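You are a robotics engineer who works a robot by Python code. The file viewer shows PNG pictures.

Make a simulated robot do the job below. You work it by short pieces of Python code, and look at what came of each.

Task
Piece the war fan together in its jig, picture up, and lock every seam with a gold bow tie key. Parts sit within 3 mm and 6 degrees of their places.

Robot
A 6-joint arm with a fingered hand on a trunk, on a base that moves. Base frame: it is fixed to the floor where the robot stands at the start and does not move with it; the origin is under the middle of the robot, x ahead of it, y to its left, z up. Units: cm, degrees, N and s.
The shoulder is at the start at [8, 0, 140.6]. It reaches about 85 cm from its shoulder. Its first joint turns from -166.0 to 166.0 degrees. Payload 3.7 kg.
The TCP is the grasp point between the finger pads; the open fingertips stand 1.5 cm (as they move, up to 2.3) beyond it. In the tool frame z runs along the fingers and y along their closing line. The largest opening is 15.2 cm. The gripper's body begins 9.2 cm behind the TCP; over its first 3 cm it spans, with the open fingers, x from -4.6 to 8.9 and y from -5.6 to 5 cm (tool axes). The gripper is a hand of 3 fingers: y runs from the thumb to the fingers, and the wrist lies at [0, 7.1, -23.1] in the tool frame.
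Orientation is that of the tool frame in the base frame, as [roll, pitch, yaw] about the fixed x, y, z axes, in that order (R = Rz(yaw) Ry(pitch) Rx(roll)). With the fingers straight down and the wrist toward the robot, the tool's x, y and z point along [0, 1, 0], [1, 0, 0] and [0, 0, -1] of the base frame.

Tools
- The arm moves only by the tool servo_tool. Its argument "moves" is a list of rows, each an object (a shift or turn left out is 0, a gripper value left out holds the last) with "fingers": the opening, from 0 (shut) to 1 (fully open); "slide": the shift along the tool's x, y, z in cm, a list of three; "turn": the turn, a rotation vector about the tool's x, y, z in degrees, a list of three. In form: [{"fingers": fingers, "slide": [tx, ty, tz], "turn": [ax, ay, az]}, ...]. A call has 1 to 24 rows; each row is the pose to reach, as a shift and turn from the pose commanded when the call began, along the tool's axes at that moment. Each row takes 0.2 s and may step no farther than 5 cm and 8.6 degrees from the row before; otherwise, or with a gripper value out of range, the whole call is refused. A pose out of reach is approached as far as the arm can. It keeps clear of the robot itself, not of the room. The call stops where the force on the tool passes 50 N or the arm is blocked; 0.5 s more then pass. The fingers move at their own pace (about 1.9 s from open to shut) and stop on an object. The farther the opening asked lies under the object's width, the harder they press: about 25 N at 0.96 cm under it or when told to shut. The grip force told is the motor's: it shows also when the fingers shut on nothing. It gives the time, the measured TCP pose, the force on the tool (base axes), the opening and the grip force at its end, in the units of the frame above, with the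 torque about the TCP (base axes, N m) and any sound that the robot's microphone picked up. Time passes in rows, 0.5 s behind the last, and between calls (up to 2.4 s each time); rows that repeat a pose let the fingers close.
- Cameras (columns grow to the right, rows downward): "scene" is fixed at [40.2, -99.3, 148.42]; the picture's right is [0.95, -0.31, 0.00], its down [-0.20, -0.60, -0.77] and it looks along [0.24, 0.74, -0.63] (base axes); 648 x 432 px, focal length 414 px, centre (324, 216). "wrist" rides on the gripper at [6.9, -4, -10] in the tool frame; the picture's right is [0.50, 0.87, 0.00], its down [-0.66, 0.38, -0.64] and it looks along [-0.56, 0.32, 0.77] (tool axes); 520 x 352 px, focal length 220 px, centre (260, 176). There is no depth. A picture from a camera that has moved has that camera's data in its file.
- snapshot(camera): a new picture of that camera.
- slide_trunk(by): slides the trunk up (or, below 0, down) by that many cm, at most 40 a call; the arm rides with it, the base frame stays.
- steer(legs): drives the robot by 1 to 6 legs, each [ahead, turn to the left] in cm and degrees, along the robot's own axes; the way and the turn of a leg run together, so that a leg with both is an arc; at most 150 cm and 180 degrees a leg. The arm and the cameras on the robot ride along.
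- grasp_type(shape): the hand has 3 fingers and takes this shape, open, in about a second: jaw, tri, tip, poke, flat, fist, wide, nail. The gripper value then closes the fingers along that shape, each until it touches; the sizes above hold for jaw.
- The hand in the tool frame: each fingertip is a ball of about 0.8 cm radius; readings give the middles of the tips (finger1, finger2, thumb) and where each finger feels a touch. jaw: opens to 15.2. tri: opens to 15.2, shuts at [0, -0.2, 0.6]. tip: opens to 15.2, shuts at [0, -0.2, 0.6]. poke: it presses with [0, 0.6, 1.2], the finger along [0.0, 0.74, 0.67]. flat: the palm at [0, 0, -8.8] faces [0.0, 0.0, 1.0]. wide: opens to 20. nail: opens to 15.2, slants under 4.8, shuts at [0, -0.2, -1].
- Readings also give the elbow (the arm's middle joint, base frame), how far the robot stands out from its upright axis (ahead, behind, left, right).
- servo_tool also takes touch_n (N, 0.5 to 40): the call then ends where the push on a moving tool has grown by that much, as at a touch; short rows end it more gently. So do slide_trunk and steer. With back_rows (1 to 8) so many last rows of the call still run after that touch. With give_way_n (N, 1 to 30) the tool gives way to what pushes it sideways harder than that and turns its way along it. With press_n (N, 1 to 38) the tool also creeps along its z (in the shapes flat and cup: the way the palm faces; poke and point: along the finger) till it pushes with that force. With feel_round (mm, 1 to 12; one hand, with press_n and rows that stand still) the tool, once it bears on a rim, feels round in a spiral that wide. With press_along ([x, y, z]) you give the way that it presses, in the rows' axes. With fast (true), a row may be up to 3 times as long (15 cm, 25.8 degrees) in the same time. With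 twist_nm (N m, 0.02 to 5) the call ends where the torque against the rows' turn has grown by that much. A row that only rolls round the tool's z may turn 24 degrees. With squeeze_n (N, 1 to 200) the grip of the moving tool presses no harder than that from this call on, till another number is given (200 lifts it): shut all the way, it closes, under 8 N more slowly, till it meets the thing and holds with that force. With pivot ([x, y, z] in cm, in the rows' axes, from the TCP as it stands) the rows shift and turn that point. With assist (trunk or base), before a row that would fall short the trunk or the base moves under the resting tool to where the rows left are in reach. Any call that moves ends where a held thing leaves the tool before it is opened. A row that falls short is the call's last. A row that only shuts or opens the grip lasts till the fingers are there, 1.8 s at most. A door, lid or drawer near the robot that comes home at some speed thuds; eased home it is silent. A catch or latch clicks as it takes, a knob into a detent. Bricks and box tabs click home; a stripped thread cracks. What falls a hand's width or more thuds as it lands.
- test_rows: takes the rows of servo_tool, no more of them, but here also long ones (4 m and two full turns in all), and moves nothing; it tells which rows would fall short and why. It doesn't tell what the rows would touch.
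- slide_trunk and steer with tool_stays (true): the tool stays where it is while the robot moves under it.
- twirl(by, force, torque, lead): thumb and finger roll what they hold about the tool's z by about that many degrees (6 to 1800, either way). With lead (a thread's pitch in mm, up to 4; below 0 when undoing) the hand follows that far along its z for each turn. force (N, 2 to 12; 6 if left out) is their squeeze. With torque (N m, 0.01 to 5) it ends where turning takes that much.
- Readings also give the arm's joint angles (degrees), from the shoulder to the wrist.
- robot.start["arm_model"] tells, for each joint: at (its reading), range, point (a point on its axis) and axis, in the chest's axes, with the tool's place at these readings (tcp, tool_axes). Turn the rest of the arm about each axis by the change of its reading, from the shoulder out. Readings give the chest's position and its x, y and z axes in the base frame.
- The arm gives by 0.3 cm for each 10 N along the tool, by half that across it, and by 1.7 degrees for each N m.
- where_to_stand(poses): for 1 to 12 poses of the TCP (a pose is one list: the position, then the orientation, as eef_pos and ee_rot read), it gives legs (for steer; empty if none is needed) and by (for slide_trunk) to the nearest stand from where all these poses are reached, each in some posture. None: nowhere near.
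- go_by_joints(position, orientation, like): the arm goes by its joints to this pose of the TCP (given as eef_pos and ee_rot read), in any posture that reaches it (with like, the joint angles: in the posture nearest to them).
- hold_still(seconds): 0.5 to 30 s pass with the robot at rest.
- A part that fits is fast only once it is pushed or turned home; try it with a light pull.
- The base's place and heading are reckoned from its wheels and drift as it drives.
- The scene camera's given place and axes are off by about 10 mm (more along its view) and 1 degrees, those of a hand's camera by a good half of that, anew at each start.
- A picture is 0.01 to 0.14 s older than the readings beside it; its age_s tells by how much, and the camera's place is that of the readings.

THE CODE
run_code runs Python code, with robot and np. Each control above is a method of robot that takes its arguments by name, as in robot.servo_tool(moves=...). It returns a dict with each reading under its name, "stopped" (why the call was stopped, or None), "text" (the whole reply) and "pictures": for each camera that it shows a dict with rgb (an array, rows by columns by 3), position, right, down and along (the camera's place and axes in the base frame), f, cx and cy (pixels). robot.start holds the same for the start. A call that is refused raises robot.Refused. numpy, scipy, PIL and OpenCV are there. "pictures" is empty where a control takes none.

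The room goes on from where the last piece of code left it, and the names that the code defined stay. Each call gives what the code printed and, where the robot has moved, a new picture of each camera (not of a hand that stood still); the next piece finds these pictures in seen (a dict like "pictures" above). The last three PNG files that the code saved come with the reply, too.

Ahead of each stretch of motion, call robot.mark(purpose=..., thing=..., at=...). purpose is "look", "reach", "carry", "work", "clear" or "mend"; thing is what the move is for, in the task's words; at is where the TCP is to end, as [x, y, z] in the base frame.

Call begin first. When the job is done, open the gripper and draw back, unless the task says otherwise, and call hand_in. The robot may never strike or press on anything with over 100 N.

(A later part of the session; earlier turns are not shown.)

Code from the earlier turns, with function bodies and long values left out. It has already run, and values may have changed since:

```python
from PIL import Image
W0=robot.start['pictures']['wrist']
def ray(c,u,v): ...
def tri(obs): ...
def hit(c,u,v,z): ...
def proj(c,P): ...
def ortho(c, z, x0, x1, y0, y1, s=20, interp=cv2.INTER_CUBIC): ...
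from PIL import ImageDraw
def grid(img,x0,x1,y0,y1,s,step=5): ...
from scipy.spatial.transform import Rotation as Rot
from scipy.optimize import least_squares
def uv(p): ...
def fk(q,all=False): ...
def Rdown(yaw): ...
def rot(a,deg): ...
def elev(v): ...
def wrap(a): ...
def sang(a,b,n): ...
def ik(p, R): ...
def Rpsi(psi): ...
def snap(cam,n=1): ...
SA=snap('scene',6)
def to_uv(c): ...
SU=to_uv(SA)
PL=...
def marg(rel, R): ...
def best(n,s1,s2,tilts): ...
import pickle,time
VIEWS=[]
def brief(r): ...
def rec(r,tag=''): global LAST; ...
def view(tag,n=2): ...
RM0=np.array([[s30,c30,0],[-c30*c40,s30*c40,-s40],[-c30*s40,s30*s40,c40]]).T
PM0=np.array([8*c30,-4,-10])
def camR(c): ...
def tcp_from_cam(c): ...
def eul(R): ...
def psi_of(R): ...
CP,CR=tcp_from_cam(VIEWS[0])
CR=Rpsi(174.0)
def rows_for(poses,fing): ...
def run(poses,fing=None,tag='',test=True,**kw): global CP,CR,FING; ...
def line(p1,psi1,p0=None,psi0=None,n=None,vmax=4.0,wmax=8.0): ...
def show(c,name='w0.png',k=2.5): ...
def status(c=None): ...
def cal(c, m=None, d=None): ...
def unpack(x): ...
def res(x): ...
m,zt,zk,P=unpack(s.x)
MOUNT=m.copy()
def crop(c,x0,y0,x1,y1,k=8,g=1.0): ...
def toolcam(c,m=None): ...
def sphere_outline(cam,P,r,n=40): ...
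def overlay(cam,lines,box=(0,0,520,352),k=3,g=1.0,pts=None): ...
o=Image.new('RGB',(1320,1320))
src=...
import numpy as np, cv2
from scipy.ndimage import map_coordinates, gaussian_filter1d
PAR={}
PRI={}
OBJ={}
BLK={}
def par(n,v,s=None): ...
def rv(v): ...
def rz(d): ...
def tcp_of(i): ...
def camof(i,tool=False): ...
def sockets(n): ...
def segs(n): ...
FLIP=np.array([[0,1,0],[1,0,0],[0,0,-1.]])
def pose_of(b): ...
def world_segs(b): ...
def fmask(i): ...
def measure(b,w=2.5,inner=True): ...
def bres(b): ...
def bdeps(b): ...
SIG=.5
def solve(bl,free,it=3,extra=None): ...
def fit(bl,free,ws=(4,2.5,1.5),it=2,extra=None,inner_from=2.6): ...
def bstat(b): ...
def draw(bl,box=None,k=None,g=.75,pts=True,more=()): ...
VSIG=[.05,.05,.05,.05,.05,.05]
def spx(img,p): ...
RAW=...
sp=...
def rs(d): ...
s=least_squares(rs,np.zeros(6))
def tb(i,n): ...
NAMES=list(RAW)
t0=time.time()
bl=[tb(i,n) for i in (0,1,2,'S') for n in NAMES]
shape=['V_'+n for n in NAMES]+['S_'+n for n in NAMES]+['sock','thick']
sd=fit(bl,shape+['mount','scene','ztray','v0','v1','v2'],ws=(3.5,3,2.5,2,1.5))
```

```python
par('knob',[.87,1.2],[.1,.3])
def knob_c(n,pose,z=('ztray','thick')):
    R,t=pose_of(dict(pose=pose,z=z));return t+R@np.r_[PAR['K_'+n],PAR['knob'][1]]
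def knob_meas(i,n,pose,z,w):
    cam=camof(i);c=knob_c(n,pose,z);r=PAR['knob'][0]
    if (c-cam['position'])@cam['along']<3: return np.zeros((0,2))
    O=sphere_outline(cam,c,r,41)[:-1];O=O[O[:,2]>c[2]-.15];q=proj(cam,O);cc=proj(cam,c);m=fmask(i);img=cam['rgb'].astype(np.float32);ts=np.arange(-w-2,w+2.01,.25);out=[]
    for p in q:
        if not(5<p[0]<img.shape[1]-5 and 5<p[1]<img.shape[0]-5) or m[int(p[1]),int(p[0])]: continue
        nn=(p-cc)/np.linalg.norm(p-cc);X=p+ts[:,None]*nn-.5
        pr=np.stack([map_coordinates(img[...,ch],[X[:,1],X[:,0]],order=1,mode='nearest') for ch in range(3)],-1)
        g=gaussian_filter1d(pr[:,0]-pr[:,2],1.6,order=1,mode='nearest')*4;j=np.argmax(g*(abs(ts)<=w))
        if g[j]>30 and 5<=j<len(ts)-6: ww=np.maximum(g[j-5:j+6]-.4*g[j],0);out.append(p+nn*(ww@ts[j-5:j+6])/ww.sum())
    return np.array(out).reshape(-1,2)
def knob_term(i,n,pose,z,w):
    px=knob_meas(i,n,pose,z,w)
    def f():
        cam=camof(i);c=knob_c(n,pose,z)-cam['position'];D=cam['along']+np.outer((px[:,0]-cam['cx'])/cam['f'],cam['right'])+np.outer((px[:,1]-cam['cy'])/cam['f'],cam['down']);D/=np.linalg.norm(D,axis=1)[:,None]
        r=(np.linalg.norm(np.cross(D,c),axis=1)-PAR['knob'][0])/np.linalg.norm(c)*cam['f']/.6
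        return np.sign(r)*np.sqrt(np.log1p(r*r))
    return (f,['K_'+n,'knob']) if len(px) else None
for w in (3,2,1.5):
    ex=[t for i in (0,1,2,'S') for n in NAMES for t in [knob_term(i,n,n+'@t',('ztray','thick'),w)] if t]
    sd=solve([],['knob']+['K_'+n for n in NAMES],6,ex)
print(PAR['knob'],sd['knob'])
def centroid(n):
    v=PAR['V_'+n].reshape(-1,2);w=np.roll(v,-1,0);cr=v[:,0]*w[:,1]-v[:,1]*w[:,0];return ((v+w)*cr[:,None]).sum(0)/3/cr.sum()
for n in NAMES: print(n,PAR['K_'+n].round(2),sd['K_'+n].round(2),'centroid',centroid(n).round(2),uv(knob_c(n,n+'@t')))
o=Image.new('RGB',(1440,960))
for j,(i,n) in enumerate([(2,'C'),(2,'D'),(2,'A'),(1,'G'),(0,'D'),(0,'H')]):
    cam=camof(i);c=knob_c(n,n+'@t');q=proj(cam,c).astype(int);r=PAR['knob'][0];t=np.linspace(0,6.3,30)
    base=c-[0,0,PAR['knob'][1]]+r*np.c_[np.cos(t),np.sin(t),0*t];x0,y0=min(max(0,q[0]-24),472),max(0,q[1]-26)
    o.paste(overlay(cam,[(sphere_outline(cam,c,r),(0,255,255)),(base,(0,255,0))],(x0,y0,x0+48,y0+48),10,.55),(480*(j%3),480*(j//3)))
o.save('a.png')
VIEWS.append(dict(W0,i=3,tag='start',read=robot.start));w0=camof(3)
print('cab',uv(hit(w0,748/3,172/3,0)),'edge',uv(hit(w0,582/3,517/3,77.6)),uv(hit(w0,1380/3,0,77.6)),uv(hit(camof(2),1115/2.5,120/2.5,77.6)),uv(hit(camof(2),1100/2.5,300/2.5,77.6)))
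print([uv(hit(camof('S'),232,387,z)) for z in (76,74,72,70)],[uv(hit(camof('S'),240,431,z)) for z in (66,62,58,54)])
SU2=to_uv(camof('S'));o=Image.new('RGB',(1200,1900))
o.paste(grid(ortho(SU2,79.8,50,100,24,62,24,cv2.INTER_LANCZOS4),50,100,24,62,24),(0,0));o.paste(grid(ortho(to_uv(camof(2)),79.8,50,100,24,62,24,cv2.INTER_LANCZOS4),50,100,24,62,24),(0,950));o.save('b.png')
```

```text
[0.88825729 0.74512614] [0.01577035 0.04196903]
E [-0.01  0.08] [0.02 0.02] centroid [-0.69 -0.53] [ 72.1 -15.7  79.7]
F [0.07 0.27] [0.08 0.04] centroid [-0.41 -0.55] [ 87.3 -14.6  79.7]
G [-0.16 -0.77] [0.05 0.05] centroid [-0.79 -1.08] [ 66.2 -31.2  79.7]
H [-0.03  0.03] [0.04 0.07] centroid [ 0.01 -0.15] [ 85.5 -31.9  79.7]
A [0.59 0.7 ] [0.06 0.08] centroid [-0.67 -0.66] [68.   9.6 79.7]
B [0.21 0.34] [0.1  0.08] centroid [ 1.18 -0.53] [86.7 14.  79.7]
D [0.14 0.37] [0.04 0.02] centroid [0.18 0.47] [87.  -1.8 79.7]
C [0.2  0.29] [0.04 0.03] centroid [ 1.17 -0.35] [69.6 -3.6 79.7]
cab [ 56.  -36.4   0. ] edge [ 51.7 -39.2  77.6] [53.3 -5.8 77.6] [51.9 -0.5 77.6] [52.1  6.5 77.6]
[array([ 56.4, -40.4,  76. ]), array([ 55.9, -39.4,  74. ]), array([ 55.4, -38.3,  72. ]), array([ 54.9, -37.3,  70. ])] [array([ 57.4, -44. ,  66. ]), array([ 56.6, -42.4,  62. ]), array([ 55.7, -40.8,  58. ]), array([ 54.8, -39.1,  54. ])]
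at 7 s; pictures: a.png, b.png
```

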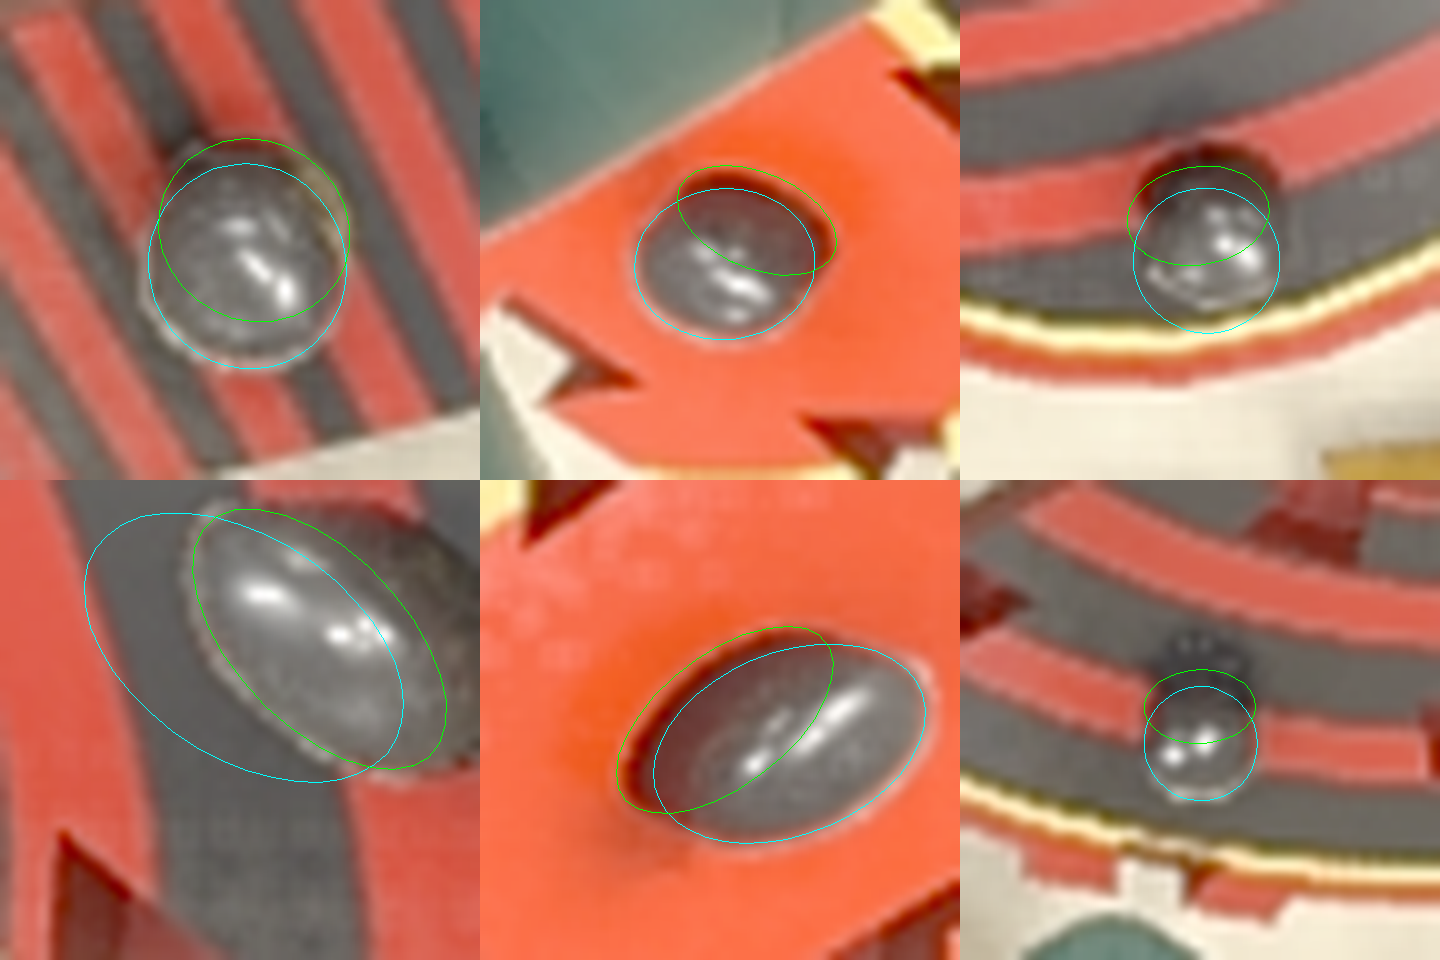

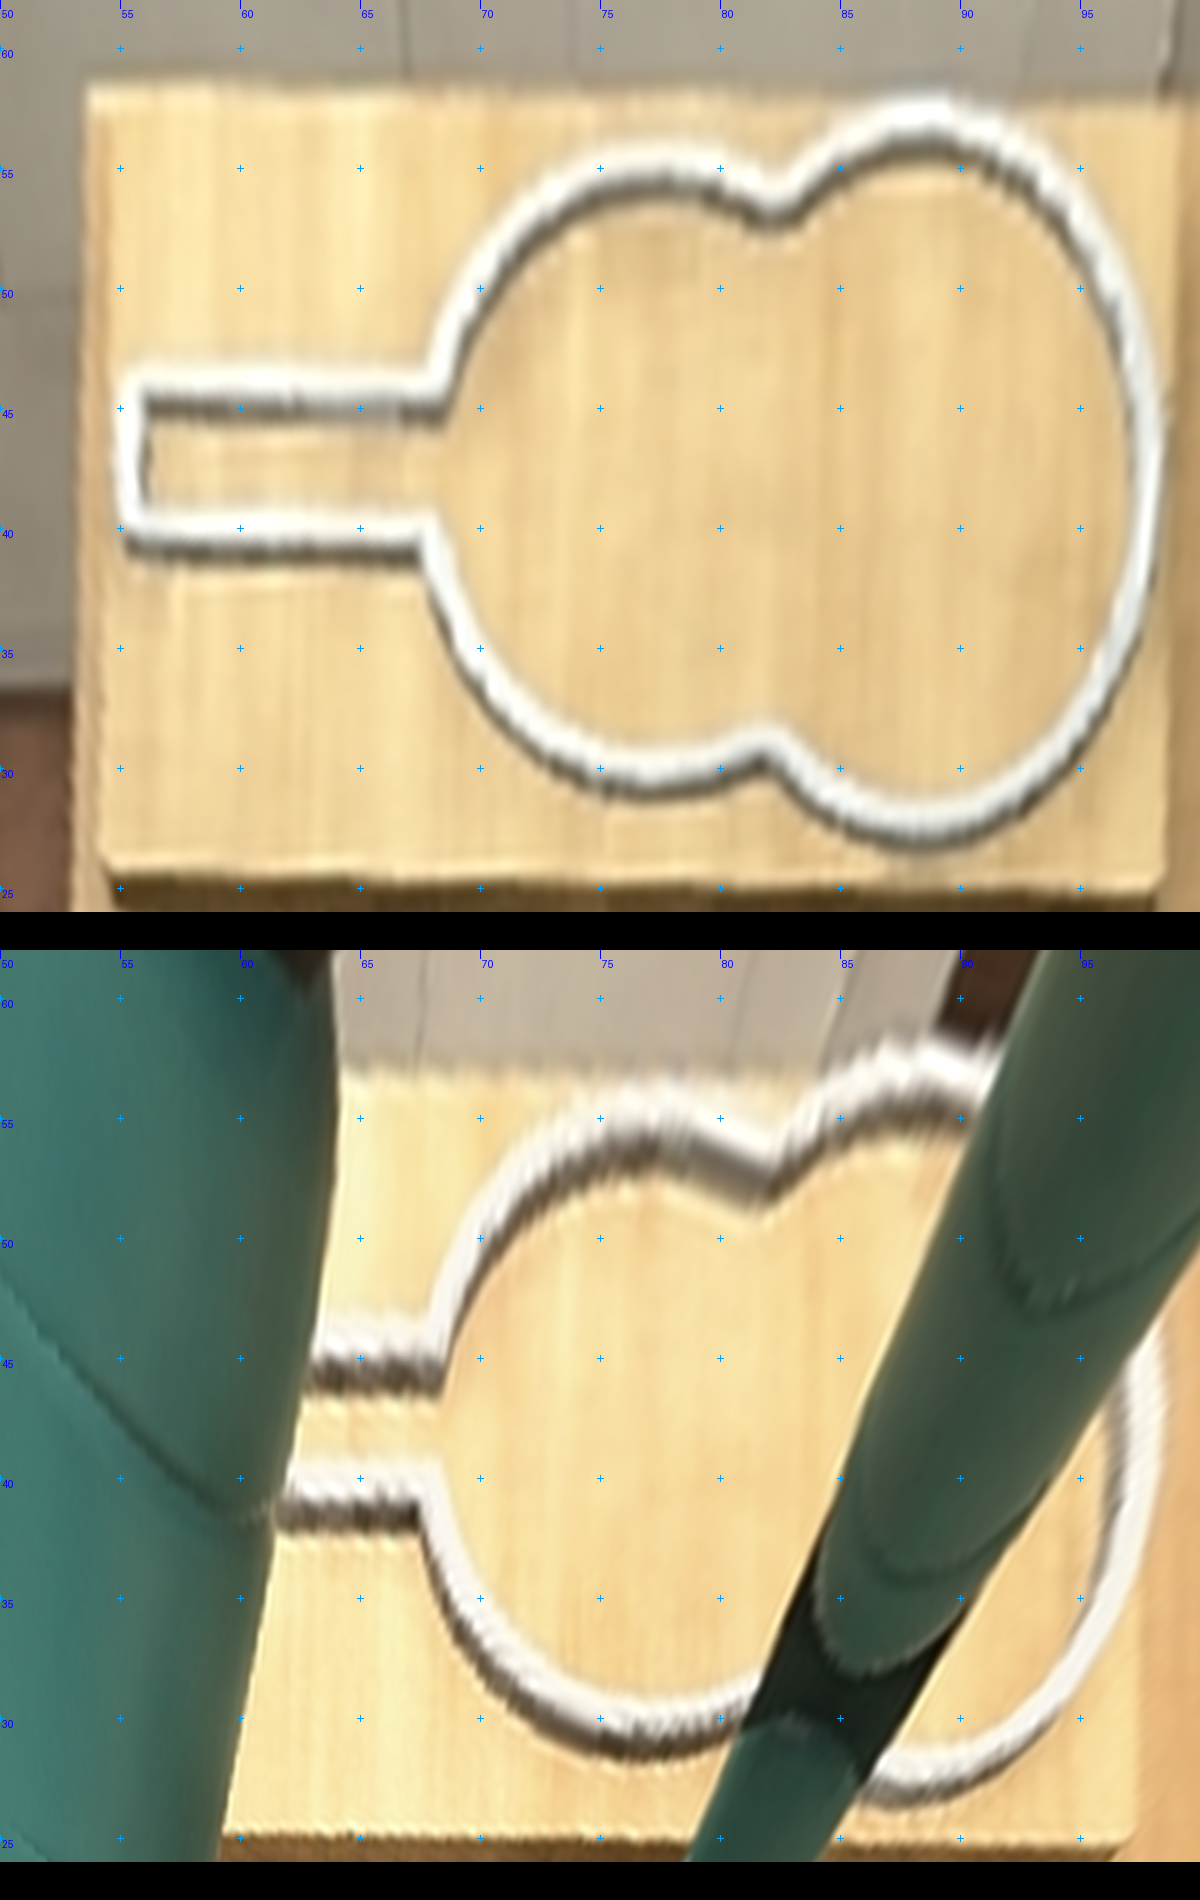

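```python
for n in 'AGBFH': PAR['K_'+n][:]=0
for n in 'AGBFH':
    cam=camof('S');PAR['K_'+n][:]=hit(cam,*spx(RAW[n][0],RAW[n][3]),PAR['ztray'][0]+1+.85)[:2]-PAR[n+'@t'][:2]
# seams: (piece, socket index, piece, socket index); ring piece sockets: 0 inner, 1 right(CW), 2 left ; H: 0 inner,1 CW side,2 tab,3 CCW side
SEAMS=[('H',2,'C',0),('H',1,'E',2),('E',1,'G',2),('G',1,'F',2),('F',1,'A',2),('A',1,'B',2),('B',1,'H',3),
       ('H',0,'D',0),('B',0,'D',1),('A',0,'D',2),('F',0,'D',3),('G',0,'D',4),('E',0,'D',5)]
def T2(p,x): 
    t=np.radians(p[2]);c,s=np.cos(t),np.sin(t);x=np.asarray(x);return x@np.array([[c,s],[-s,c]])+p[:2]
def R2(p,x): return T2(np.array([0,0,p[2]]),x)
def seam_err(pa,a,i,pb,b,j):
    c1,t1,n1=sockets(a)[i];c2,t2,n2=sockets(b)[j];c1,c2=T2(pa,c1),T2(pb,c2);t1,t2=R2(pa,t1),R2(pb,t2);n1=R2(pa,n1)
    return np.array([(c1-c2)@n1,(c1-c2)@t1,np.degrees(np.arcsin(t1[0]*-t2[1]-t1[1]*-t2[0]))])
def elen(n,i):
    v=PAR['V_'+n].reshape(-1,2);e=OBJ[n]['se'][i];return np.linalg.norm(v[e]-v[(e+1)%len(v)])
def assemble(gap=None):
    def f(x):
        ps={n:x[3*k:3*k+3] for k,n in enumerate(NAMES)};g=x[-1] if gap is None else gap;o=[]
        for a,i,b,j in SEAMS:
            e=seam_err(ps[a],a,i,ps[b],b,j);o+=[e[0]-g,e[1],np.radians(e[2])*elen(a,i)/3.5]
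        return np.r_[o,(ps['D']-[0,0,50])*.01]
    x0=np.r_[np.ravel([[PL[n][1][0]-79.5,PL[n][1][1]-43.3,PL[n][2]] for n in NAMES]),.1]
    s=least_squares(f,x0);return {n:s.x[3*k:3*k+3] for k,n in enumerate(NAMES)},s.x[-1],s.fun
ASM,g,fun=assemble();print('gap',g,'rms',fun.std())
for a,i,b,j in SEAMS: print(a,b,round(elen(a,i),2),round(elen(b,j),2),seam_err(ASM[a],a,i,ASM[b],b,j).round(2))
for n in NAMES: print(n,ASM[n].round(2))
im=Image.new('RGB',(1400,1000),'white');d=ImageDraw.Draw(im)
for n in NAMES:
    for s_ in segs(n):
        if s_[5]<2:
            q=T2(ASM[n],s_[:4].reshape(2,2))*[30,-30]+[900,500];d.line([tuple(q[0]),tuple(q[1])],fill='black')
    q=T2(ASM[n],PAR['K_'+n])*[30,-30]+[900,500];d.ellipse([q[0]-26,q[1]-26,q[0]+26,q[1]+26],outline='red');d.text(tuple(q),n,fill='red')
im.save('a.png')
```

```text
gap 0.5762710544834111 rms 0.03965015070423826
H C 4.6 4.66 [0.58 0.   0.  ]
H E 9.44 9.44 [ 0.57  0.03 -0.06]
E G 6.68 6.95 [ 0.54 -0.04  0.97]
G F 8.3 8.27 [ 0.51  0.03 -1.01]
F A 8.35 8.43 [ 0.56 -0.04  0.72]
A B 4.88 4.78 [ 0.57 -0.02  0.12]
B H 9.45 9.32 [ 0.58  0.01 -0.18]
H D 5.02 5.18 [ 0.56 -0.03  0.92]
B D 6.53 6.48 [0.55 0.01 0.95]
A D 5.98 5.97 [0.57 0.04 0.53]
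F D 5.77 5.8 [0.67 0.05 1.24]
G D 5.28 4.72 [ 0.58 -0.02 -0.6 ]
E D 6.58 6.77 [ 0.66 -0.03 -4.77]
E [ -0.61  10.81 -11.03]
F [  9.57  -4.45 -82.28]
G [ 10.38   6.84 -20.08]
H [ -10.12    5.92 -120.98]
A [   0.54  -10.91 -163.08]
B [ -9.17  -5.23 129.22]
D [-0.  0. 50.]
C [-22.11  10.32   7.25]
at 7 s; pictures: a.png
```

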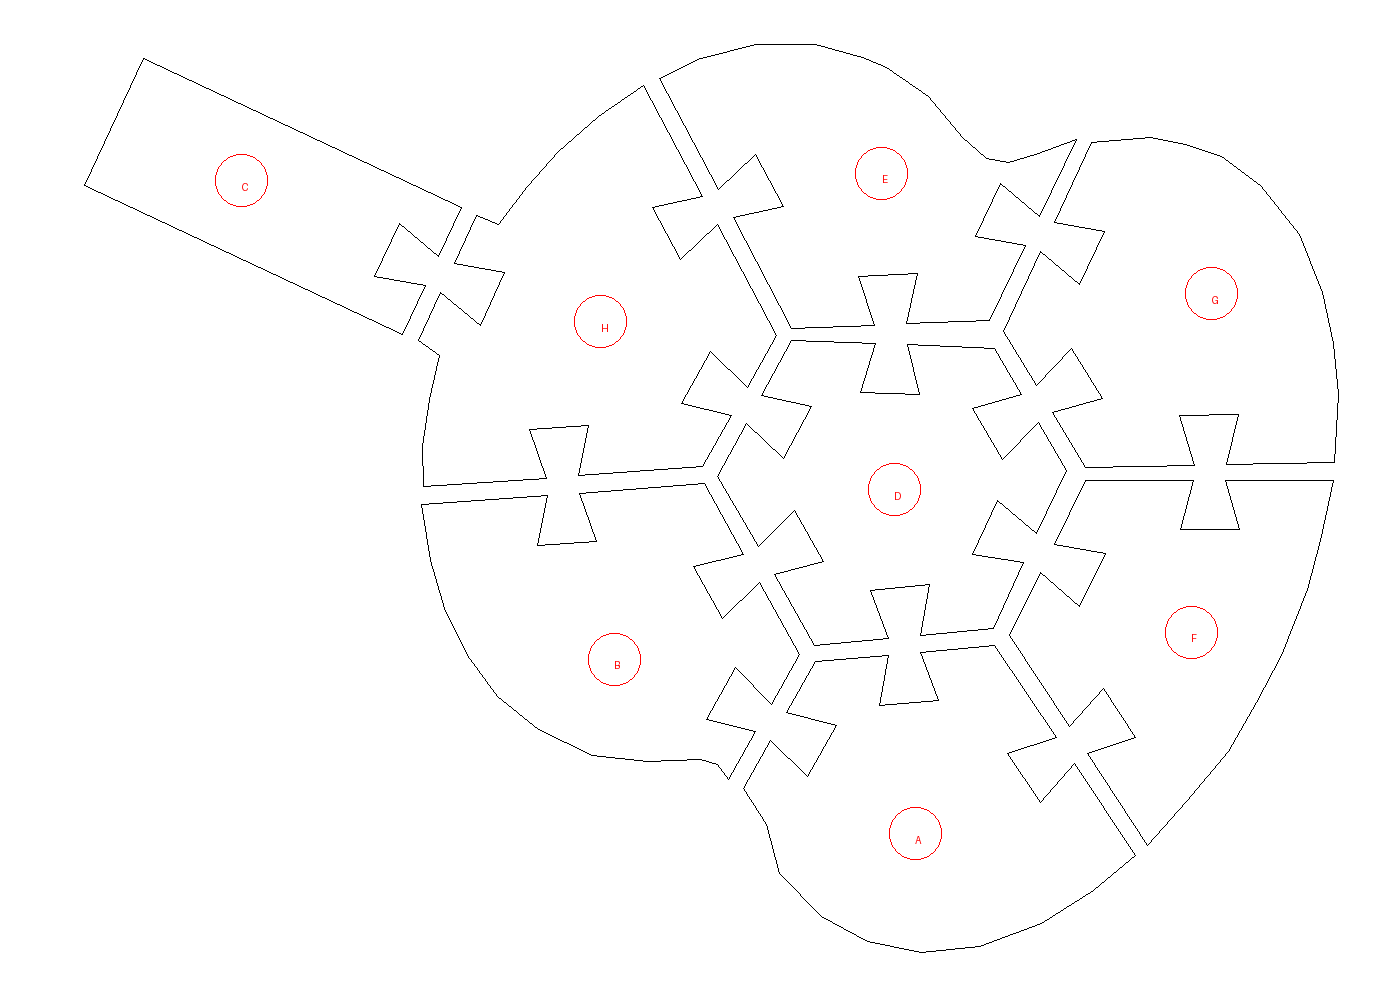

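```python
ASM,g,fun=assemble(.15)
vC=T2(ASM['C'],PAR['V_C'].reshape(-1,2));e0=(vC[0]+vC[3])/2;e1=(vC[1]+vC[2])/2;ang=np.degrees(np.arctan2(*(e1-e0)[::-1]))
def comp(a,b): return np.r_[T2(a,b[:2]),a[2]+b[2]]
def inv(a): return np.r_[-R2(np.array([0,0,-a[2]]),a[:2]),-a[2]]
FAN={n:comp(inv(np.r_[e0,ang]),ASM[n]) for n in NAMES}   # fan frame: origin at handle end, x along the axis
UVF=np.array([0,0,-22.5]);JIG=comp(UVF,np.array([56.25,42.9,-1.2]))
TGT={n:comp(JIG,FAN[n]) for n in NAMES}
for n in NAMES:
    k=T2(TGT[n],PAR['K_'+n]);PL[n]=(tuple(uv(knob_c(n,n+'@t'))[:2]),tuple(uv([*k,0])[:2]),float(wrap(TGT[n][2])));print(n,np.round(PL[n][0],1),np.round(PL[n][1],1),round(PL[n][2],1))
print('top',max(uv([*p,0])[0] for p in T2(TGT['F'],PAR['V_F'].reshape(-1,2))))
for a,i,b,j in SEAMS:
    c_,t_,n_=sockets(a)[i];print(a+b,uv([*T2(TGT[a],c_),0])[:2],round((np.degrees(np.arctan2(*R2(TGT[a],n_)[::-1]))+22.5)%180))
def best2(n,s1,s2,short):
    p,q,dl=PL[n];res=[];p=np.array(p)-s1;q=np.array(q)-s2;d1,d2=np.degrees(np.arctan2(p[1],p[0])),np.degrees(np.arctan2(q[1],q[0]))
    for psi in range(-180,180,3):
        f1,f2=wrap(psi-d1),wrap(psi+dl-d2)
        if short and f1*f2<0: continue
        a=marg(p,Rpsi(psi));b=marg(q,Rpsi(psi+dl));res.append((round(min(a[0],b[0]),1),round(f1),round(f2),a[1],b[1]))
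    return tuple(float(x) for x in max(res)) if res else None
def sh(u,v,h): return np.array([u+8*np.cos(np.radians(h)),v+8*np.sin(np.radians(h))])
for nm,s in dict(now=sh(25.9,9.3,16.5),s1=sh(28,8.2,-28),s1b=sh(28,4,-20),s2_17=sh(28.3,17,0),s2_20=sh(28.3,20,0),s2_23=sh(28.3,23,0)).items():
    print(nm,s.round(1))
    for n in NAMES: print('   ',n,best2(n,s,s,True),best2(n,s,s,False))
```

```text
E [ 72.1 -15.7] [79.7 51.4] -9.7
F [ 87.3 -14.7] [94.7 41.9] -80.9
G [ 66.1 -30.4] [90.9 52.1] -18.8
H [ 85.5 -31.9] [73.3 43.4] -119.7
A [67.7  8.9] [89.2 32.4] -161.7
B [86.7 13.9] [78.1 33.7] 130.5
D [87.  -1.8] [84.1 42.2] 51.4
C [69.6 -3.6] [60.9 42.8] 8.6
top 97.8
HC [68.1 42.7] 179
HE [75.2 48.2] 52
EG [85.  51.6] 178
GF [93.2 46.9] 115
FA [92.7 37.1] 57
AB [83.6 33.9] 174
BH [74.3 38. ] 118
HD [78.7 42.8] 174
BD [81.1 38.3] 53
AD [86.5 37.8] 119
FD [89.3 42.2] 178
GD [87.2 46.7] 55
ED [82.  46.9] 116
now [33.6 11.6]
    E (10.5, 107.0, 21.0, 53.0, 24.0) (21.5, 50.0, -36.0, 52.0, 24.0)
    F (-16.9, 134.0, 1.0, 24.0, 24.0) (-5.8, 104.0, -29.0, 24.0, 24.0)
    G (-9.8, 109.0, 3.0, 43.0, 24.0) (-9.7, 106.0, 0.0, 43.0, 24.0)
    H (-2.9, 4.0, 166.0, 24.0, 43.0) (-0.7, -11.0, 151.0, 24.0, 44.0)
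    A (-3.0, -179.0, -5.0, 65.0, 31.0) (16.8, -113.0, 61.0, 65.0, 28.0)
    B (5.0, 12.0, 119.0, 43.0, 49.0) (29.9, -48.0, 59.0, 44.0, 49.0)
    D (26.1, -43.0, -37.0, 40.0, 31.0) (26.1, -43.0, -37.0, 40.0, 31.0)
    C (23.5, 89.0, 26.0, 61.0, 56.0) (32.8, 32.0, -31.0, 58.0, 56.0)
s1 [35.1  4.4]
    E (10.3, 104.0, 19.0, 58.0, 24.0) (10.3, 104.0, 19.0, 58.0, 24.0)
    F (-10.6, 134.0, 1.0, 32.0, 24.0) (-10.6, 134.0, 1.0, 32.0, 24.0)
    G (-22.5, 108.0, 1.0, 53.0, 24.0) (-22.5, 108.0, 1.0, 53.0, 24.0)
    H (-8.8, 3.0, 162.0, 24.0, 37.0) (7.1, -57.0, 102.0, 24.0, 40.0)
    A None (14.4, -125.0, 54.0, 66.0, 24.0)
    B (3.8, 11.0, 117.0, 44.0, 44.0) (29.3, -52.0, 54.0, 45.0, 45.0)
    D (19.0, -38.0, -31.0, 45.0, 24.0) (19.0, -38.0, -31.0, 45.0, 24.0)
    C (25.5, 88.0, 28.0, 63.0, 52.0) (31.3, 28.0, -32.0, 60.0, 52.0)
s1b [35.5  1.3]
    E (3.3, 94.0, 11.0, 60.0, 24.0) (3.3, 94.0, 11.0, 60.0, 24.0)
    F (-16.1, 137.0, 5.0, 36.0, 24.0) (-16.1, 137.0, 5.0, 36.0, 24.0)
    G (-29.6, 109.0, 2.0, 56.0, 24.0) (-29.6, 109.0, 2.0, 56.0, 24.0)
    H (-12.7, 1.0, 159.0, 29.0, 32.0) (10.3, -71.0, 87.0, 24.0, 35.0)
    A (-7.8, 179.0, 0.0, 66.0, 24.0) (12.7, 131.0, -48.0, 66.0, 24.0)
    B (3.3, 10.0, 117.0, 44.0, 41.0) (28.4, -53.0, 54.0, 44.0, 43.0)
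    D (14.1, -33.0, -25.0, 46.0, 24.0) (14.1, -33.0, -25.0, 46.0, 24.0)
    C (26.0, 89.0, 31.0, 64.0, 49.0) (29.0, 26.0, -32.0, 60.0, 49.0)
s2_17 [36.3 17. ]
    E (9.7, 108.0, 18.0, 51.0, 40.0) (31.4, 51.0, -39.0, 50.0, 40.0)
    F (-18.7, 137.0, 1.0, 24.0, 24.0) (4.5, 83.0, -53.0, 24.0, 24.0)
    G (0.5, 118.0, 8.0, 33.0, 24.0) (9.8, 91.0, -19.0, 37.0, 24.0)
    H (-6.4, 3.0, 163.0, 24.0, 53.0) (-6.4, 3.0, 163.0, 24.0, 53.0)
    A (2.4, -178.0, -10.0, 66.0, 40.0) (22.0, -103.0, 65.0, 66.0, 40.0)
    B (8.3, 16.0, 121.0, 47.0, 55.0) (33.5, -47.0, 58.0, 48.0, 54.0)
    D (32.3, 38.0, 42.0, 42.0, 42.0) (32.3, 38.0, 42.0, 42.0, 42.0)
    C (22.7, -22.0, -92.0, 57.0, 63.0) (38.8, 35.0, -35.0, 58.0, 60.0)
s2_20 [36.3 20. ]
    E (8.0, 108.0, 17.0, 48.0, 43.0) (32.8, 48.0, -43.0, 47.0, 43.0)
    F (-25.0, 136.0, 1.0, 24.0, 24.0) (3.7, 70.0, -65.0, 24.0, 24.0)
    G (-4.0, 113.0, 5.0, 24.0, 24.0) (12.3, 74.0, -34.0, 30.0, 24.0)
    H (-14.9, 2.0, 163.0, 24.0, 56.0) (-14.9, 2.0, 163.0, 24.0, 56.0)
    A (6.0, -179.0, -13.0, 66.0, 42.0) (21.5, -101.0, 65.0, 65.0, 42.0)
    B (8.2, 16.0, 121.0, 47.0, 56.0) (34.0, -47.0, 58.0, 47.0, 55.0)
    D (31.4, 38.0, 41.0, 40.0, 44.0) (31.4, 38.0, 41.0, 40.0, 44.0)
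    C (24.7, -25.0, -94.0, 56.0, 65.0) (38.6, 38.0, -31.0, 57.0, 61.0)
s2_23 [36.3 23. ]
    E (7.8, 104.0, 14.0, 44.0, 45.0) (32.8, 44.0, -46.0, 44.0, 46.0)
    F (-24.3, -3.0, -138.0, 24.0, 24.0) (1.8, 60.0, -75.0, 24.0, 24.0)
    G (-12.3, 109.0, 1.0, 24.0, 24.0) (12.0, 58.0, -50.0, 24.0, 24.0)
    H (-23.8, 3.0, 166.0, 24.0, 58.0) (-23.8, 3.0, 166.0, 24.0, 58.0)
    A (6.9, -180.0, -16.0, 65.0, 42.0) (21.8, -96.0, 68.0, 64.0, 43.0)
    B (8.7, 16.0, 122.0, 46.0, 57.0) (33.8, -44.0, 62.0, 46.0, 56.0)
    D (30.1, 38.0, 41.0, 38.0, 46.0) (30.1, 38.0, 41.0, 38.0, 46.0)
    C (24.2, -27.0, -96.0, 55.0, 66.0) (39.1, 39.0, -30.0, 55.0, 62.0)
at 7 s; pictures: none, as the robot has not moved
```

```python
def tcp_now(i=None):
    return tcp_of(len(VIEWS)-1 if i is None else i)
def cmd_for(p,R,i):
    # command that should bring the measured TCP of view i to (p,R)
    t,Rt=tcp_of(i);return CP+(np.asarray(p)-t),R@Rt.T@CR
def path(pts):
    # pts: list of (p,R,nrows); straight pieces from the commanded pose
    out=[];p0,R0=CP,CR
    for p,R,n in pts:
        w=Rot.from_matrix(R@R0.T).as_rotvec(degrees=True)
        out+=[(p0+(np.asarray(p)-p0)*k/n,rv(w*k/n)@R0) for k in range(1,n+1)];p0,R0=np.asarray(p,float),R
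    return out
k=knob_c('C','C@t');top=PAR['ztray'][0]+PAR['thick'][0]
print(k,top,T2(FAN['C'],PAR['K_C']))
p,R=cmd_for([k[0],k[1],top+1.4],Rpsi(283),2)
robot.mark(purpose='reach',thing='handle piece of the war fan',at=[k[0],k[1],top+1.5])
run(path([(p+[0,0,5],R,2),(p+[0,0,2.6],R,2)]),fing=[.44,.33,.22,.2],tag='overC');c=view('overC');status(c);show(c,'w0.png')
```

```text
[ 62.89733312 -29.97117731  79.65868719] 78.91356105889041 [4.67970203 0.02911495]
t 8.4 pos [62.76, -29.77, 83.11] rot [179.9, 0.1, -167.3] F [-0.5, 0.4, -0.7] T [0.04, 0.03, 0.0] w 3.39 gf 0.7 stop None
  tips [[2.1, 1.25, 0.61], [-2.11, 1.22, 0.59], [-0.03, -2.48, 0.59]] q [32.8, 5.3, 0.0, 90.5, -26.1, -65.0, -137.0] chest [27.54, -1.41, 140.62]
  view 4 camTCP [ 62.93 -29.74  83.  ] [ 1.7996e+02  1.1000e-01 -1.6732e+02] cmd [ 62.98 -29.92  83.03] [ 1.7989e+02  1.1000e-01 -1.6696e+02]
at 8 s; pictures: scene, wrist, w0.png
```

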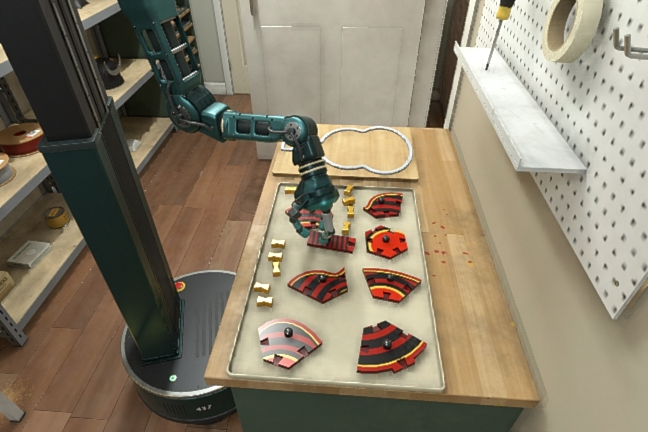

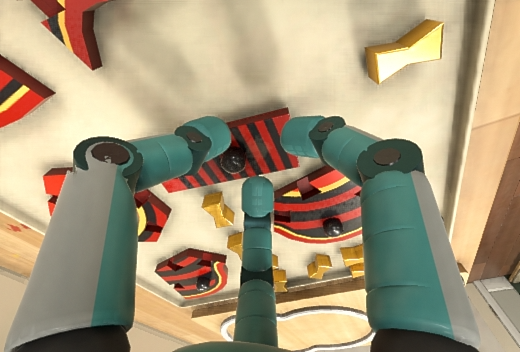

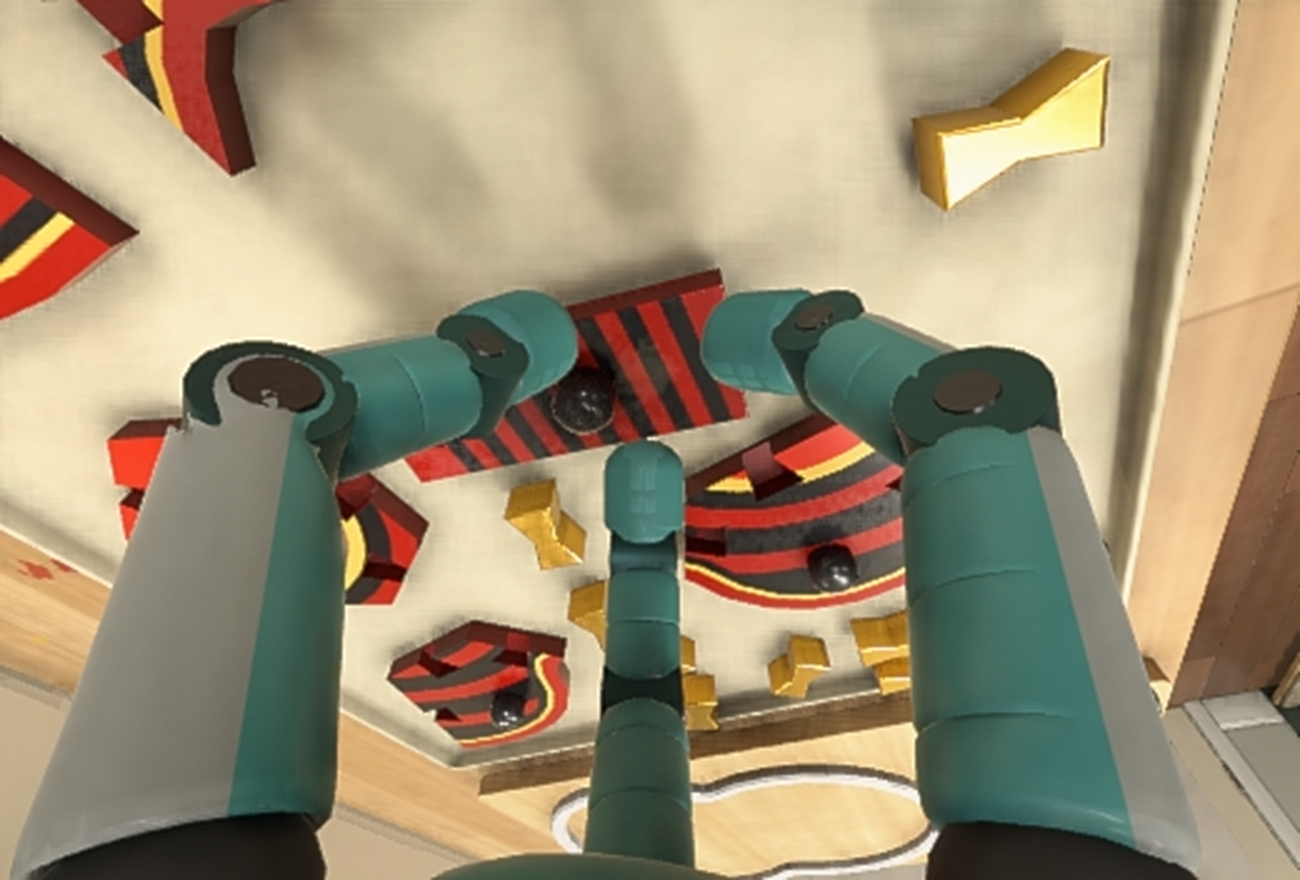

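```python
print(LAST['text'])
def fmask(i):
    if i=='S' or VIEWS[i].get('scene'): return np.zeros((432,648),bool)
    c=VIEWS[i]
    if 'mask' not in c:
        a=cv2.GaussianBlur(c['rgb'],(0,0),.8).astype(int);m=((a[...,1]-a[...,0]>9)&(a[...,2]-a[...,0]>3)).astype(np.uint8)
        m=cv2.morphologyEx(m,cv2.MORPH_OPEN,np.ones((3,3),np.uint8))
        w=c['read']['gripper_width'];s=np.interp(w,[0,3.4,8.85,15.2],[1.45,1,0,0])
        Lp=np.array([(0,130),(40,126),(88,140),(92,180),(112,235),(126,310),(135,352),(0,352),(0,300)])*(1-s)+s*np.array([(73,150),(100,135),(140,150),(138,190),(137,235),(135,310),(132,352),(4,352),(14,300)])
        Rp=np.array([(376,352),(380,300),(390,235),(404,160),(420,132),(470,126),(500,150),(515,352)])*(1-s)+s*np.array([(366,352),(364,300),(362,235),(356,170),(365,143),(400,137),(424,152),(482,352)])
        for pl in (Lp,Rp): cv2.fillPoly(m,[pl.astype(np.int32)],1)
        m=cv2.morphologyEx(m,cv2.MORPH_CLOSE,cv2.getStructuringElement(cv2.MORPH_ELLIPSE,(9,9)))
        nn,lab,st,_=cv2.connectedComponentsWithStats(1-m,connectivity=4)
        for k in range(1,nn):
            if st[k,4]<400: m[lab==k]=1
        c['mask']=cv2.dilate(m,cv2.getStructuringElement(cv2.MORPH_ELLIPSE,(7,7)))>0
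    return c['mask']
b4=[tb(4,n) for n in 'EFADB'];sd=fit(b4,['v4'],ws=(3,2,1.5));print(PAR['v4'].round(3),[bstat(b) for b in b4])
draw(b4+[tb(4,'C')],(0,0,520,352),3).save('a.png')
S1=snap('scene',2);o=Image.new('RGB',(1400,700));o.paste(crop(SA,250,180,390,320,5),(0,0));o.paste(crop(S1,250,180,390,320,5),(700,0));o.save('b.png')
```

```text
time: 8.4
eef_pos: [62.76, -29.77, 83.11]
ee_rot: [179.9, 0.1, -167.3]
wrist_force: [-0.5, 0.4, -0.7]
torque: [0.04, 0.03, 0.0]
gripper_width: 3.39
grip_force: 0.7
shape: tip
fingertips: [[2.1, 1.25, 0.61], [-2.11, 1.22, 0.59], [-0.03, -2.48, 0.59]]
joint angles: [32.8, 5.3, 0.0, 90.5, -26.1, -65.0, -137.0]
elbow: [40.73, -6.31, 107.14]
joints allow a turn about the tool's z of: [100.0, -20.0]
trunk travel left (down, up): [-76.7, 7.3]
robot x, y, heading: [27.45, -1.37, -6.0]
stands out: [43.4, 26.8, 30.4, 33.2]
chest position: [27.54, -1.41, 140.62]
chest axes: [[0.9945, -0.1045, -0.0002], [0.1045, 0.9945, 0.0001], [0.0002, -0.0002, 1.0]]
[ 0.056 -0.133 -0.179 -0.073  0.083  0.013] ['4/E:n141,0.25', '4/F:n107,0.26', '4/A:n138,0.17', '4/D:n102,0.21', '4/B:n150,0.34']
at 8 s; pictures: a.png, b.png
```

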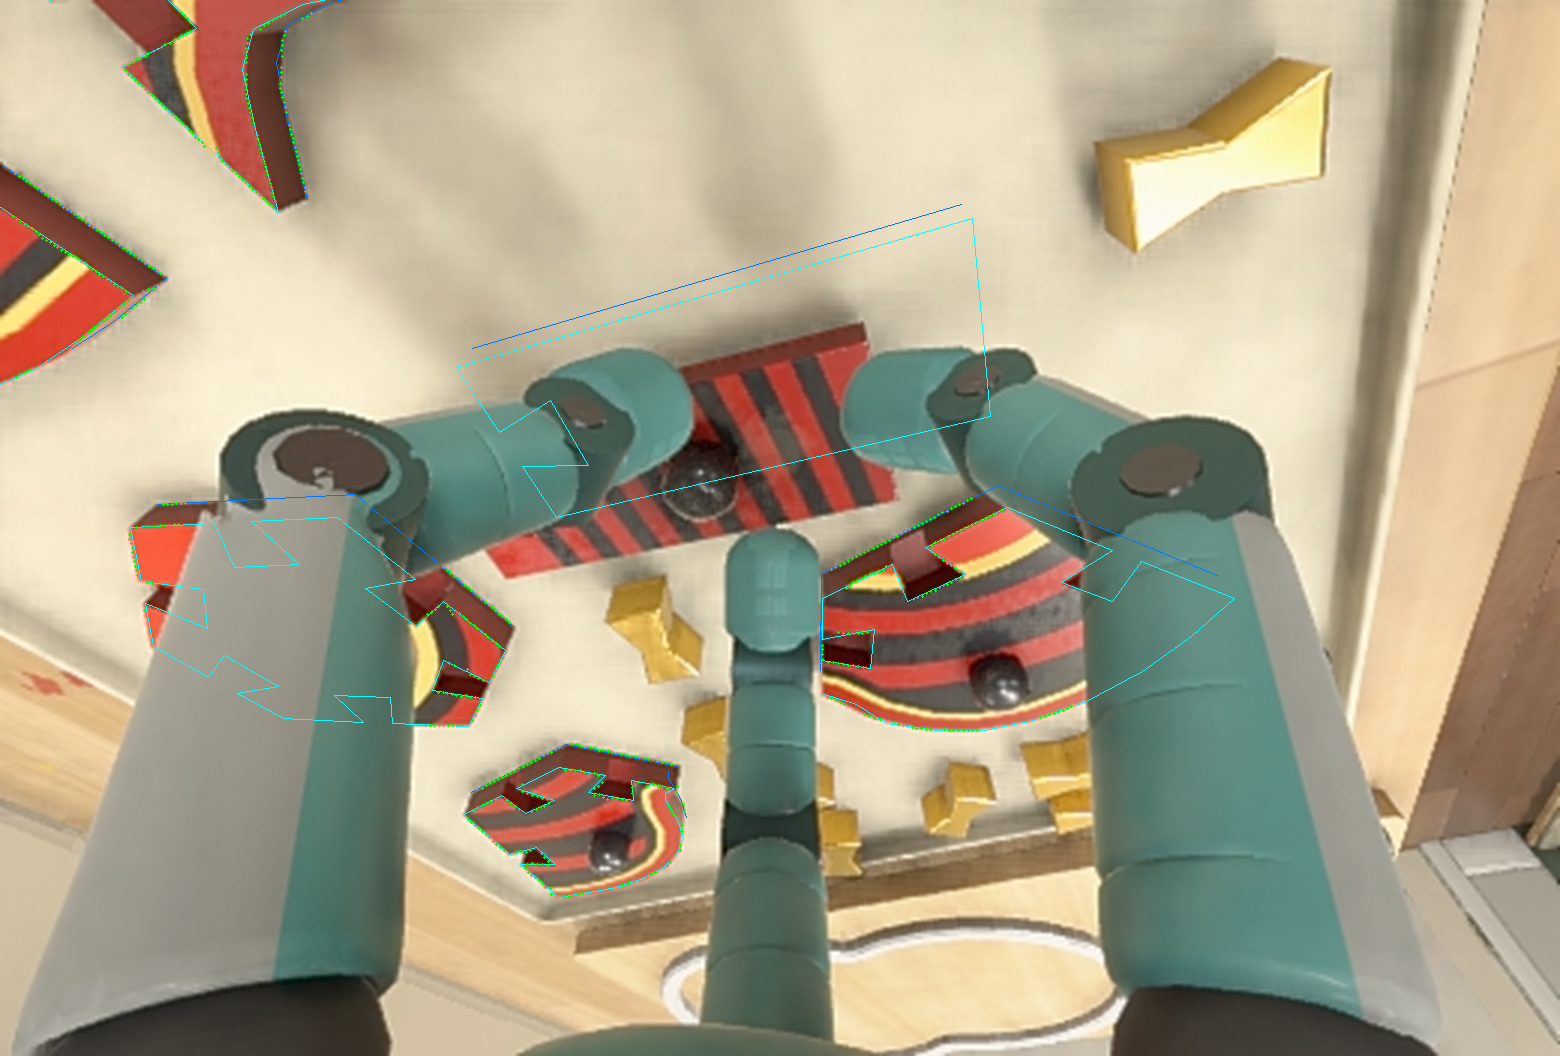

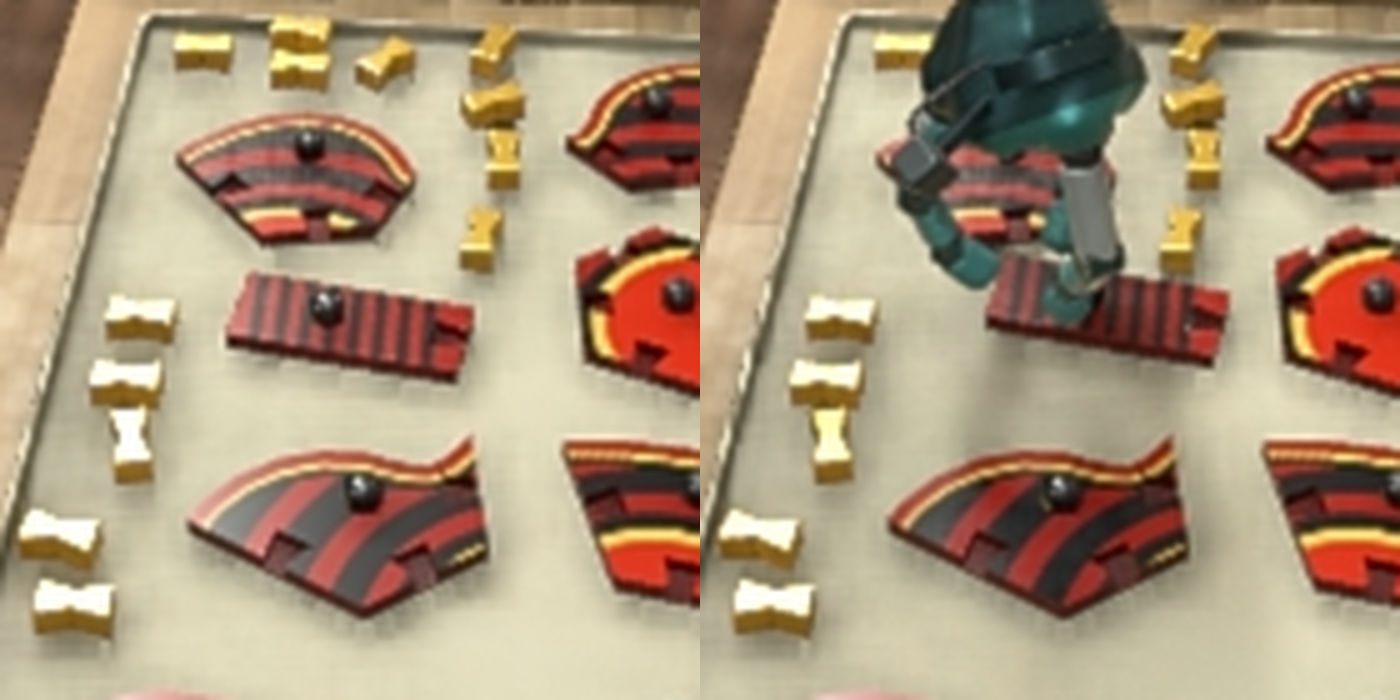

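```python
cam=camof(4);top=PAR['ztray'][0]+PAR['thick'][0]
vC=PAR['V_C'].reshape(-1,2)
a=hit(cam,508/3,577/3,top)[:2];b=hit(cam,869/3,342/3,top)[:2]
th_=np.degrees(np.arctan2(*(a-b)[::-1])-np.arctan2(*(vC[2]-vC[0])[::-1]))
p0=np.r_[(a+b)/2-R2(np.array([0,0,th_]),(vC[2]+vC[0])/2),th_];par('C@t2',p0,[1,1,5])
bc=BLK[(4,'C@t2')]=dict(view=4,obj='C',pose='C@t2',z=['ztray','thick']);BLK.pop((4,'C@t'))
fit([bc],['C@t2'],ws=(3,2,1.5));print(PAR['C@t'],PAR['C@t2'],bstat(bc))
def allfit(ws=(1.8,1.5),more=(),extra=None):
    bl=[b for b in BLK.values() if not b.get('off')]
    vs=sorted({b['view'] for b in bl if b['view']!='S' and not b.get('tool')})
    for i in vs: tcp_of(i)
    poses=[b['pose'] for b in bl if not b['pose'].endswith('@t') and b['pose'] not in FIXED]
    return fit(bl,shape+['mount','scene','ztray']+['v%d'%i for i in vs]+poses+list(more),ws=ws,extra=extra),bl
FIXED=set()
for n in NAMES: PRI['V_'+n]=(PAR['V_'+n].copy(),np.full(len(PAR['V_'+n]),.2))
sd,bl=allfit()
for k in ['mount','scene','ztray','thick','sock','v0','v1','v2','v4','C@t2']: print(k,PAR[k].round(3),sd[k].round(3))
cs=dict(camof('S'),rgb=S1['rgb']);t,Rt=tcp_of(4)
overlay(cs,[(sphere_outline(cs,t+Rt@np.array(q),.8),(255,0,255)) for q in LAST['fingertips']],(280,200,370,270),12,.7).save('b.png')
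kk=knob_c('C','C@t2');print(kk,t)
draw([bc],more=[(sphere_outline(camof(4),kk,.88),(255,0,255))]).save('a.png')
```

```text
[ 62.69909427 -30.26476157   0.        ] [ 65.8504672  -30.05506075  -1.06350214] 4/C:n153,0.16
mount [-0.327  0.412  0.011 -0.412 -0.879  0.605  0.   ] [0.033 0.035 0.149 0.045 0.061 0.062 0.01 ]
scene [-0.4   -2.263  1.686 -0.419  1.005  0.719] [0.215 0.138 0.302 0.124 0.131 0.092]
ztray [77.929] [0.154]
thick [1.03] [0.006]
sock [0.537 0.98  1.646] [0.01  0.01  0.007]
v0 [ 0.066 -0.022 -0.009 -0.003  0.033 -0.062] [0.035 0.035 0.029 0.042 0.043 0.033]
v1 [-0.029  0.018  0.147  0.015 -0.06  -0.077] [0.028 0.029 0.026 0.035 0.037 0.03 ]
v2 [ 0.009  0.036 -0.01   0.014 -0.014  0.129] [0.03  0.03  0.027 0.039 0.037 0.031]
v4 [ 0.026 -0.084 -0.129 -0.043  0.048  0.001] [0.03  0.03  0.027 0.04  0.036 0.034]
C@t2 [ 65.854 -30.057  -1.09 ] [0.016 0.013 0.109]
[ 66.05808009 -29.76753365  79.70484107] [ 62.9533856  -29.82032218  82.86606408]
at 8 s; pictures: b.png, a.png
```

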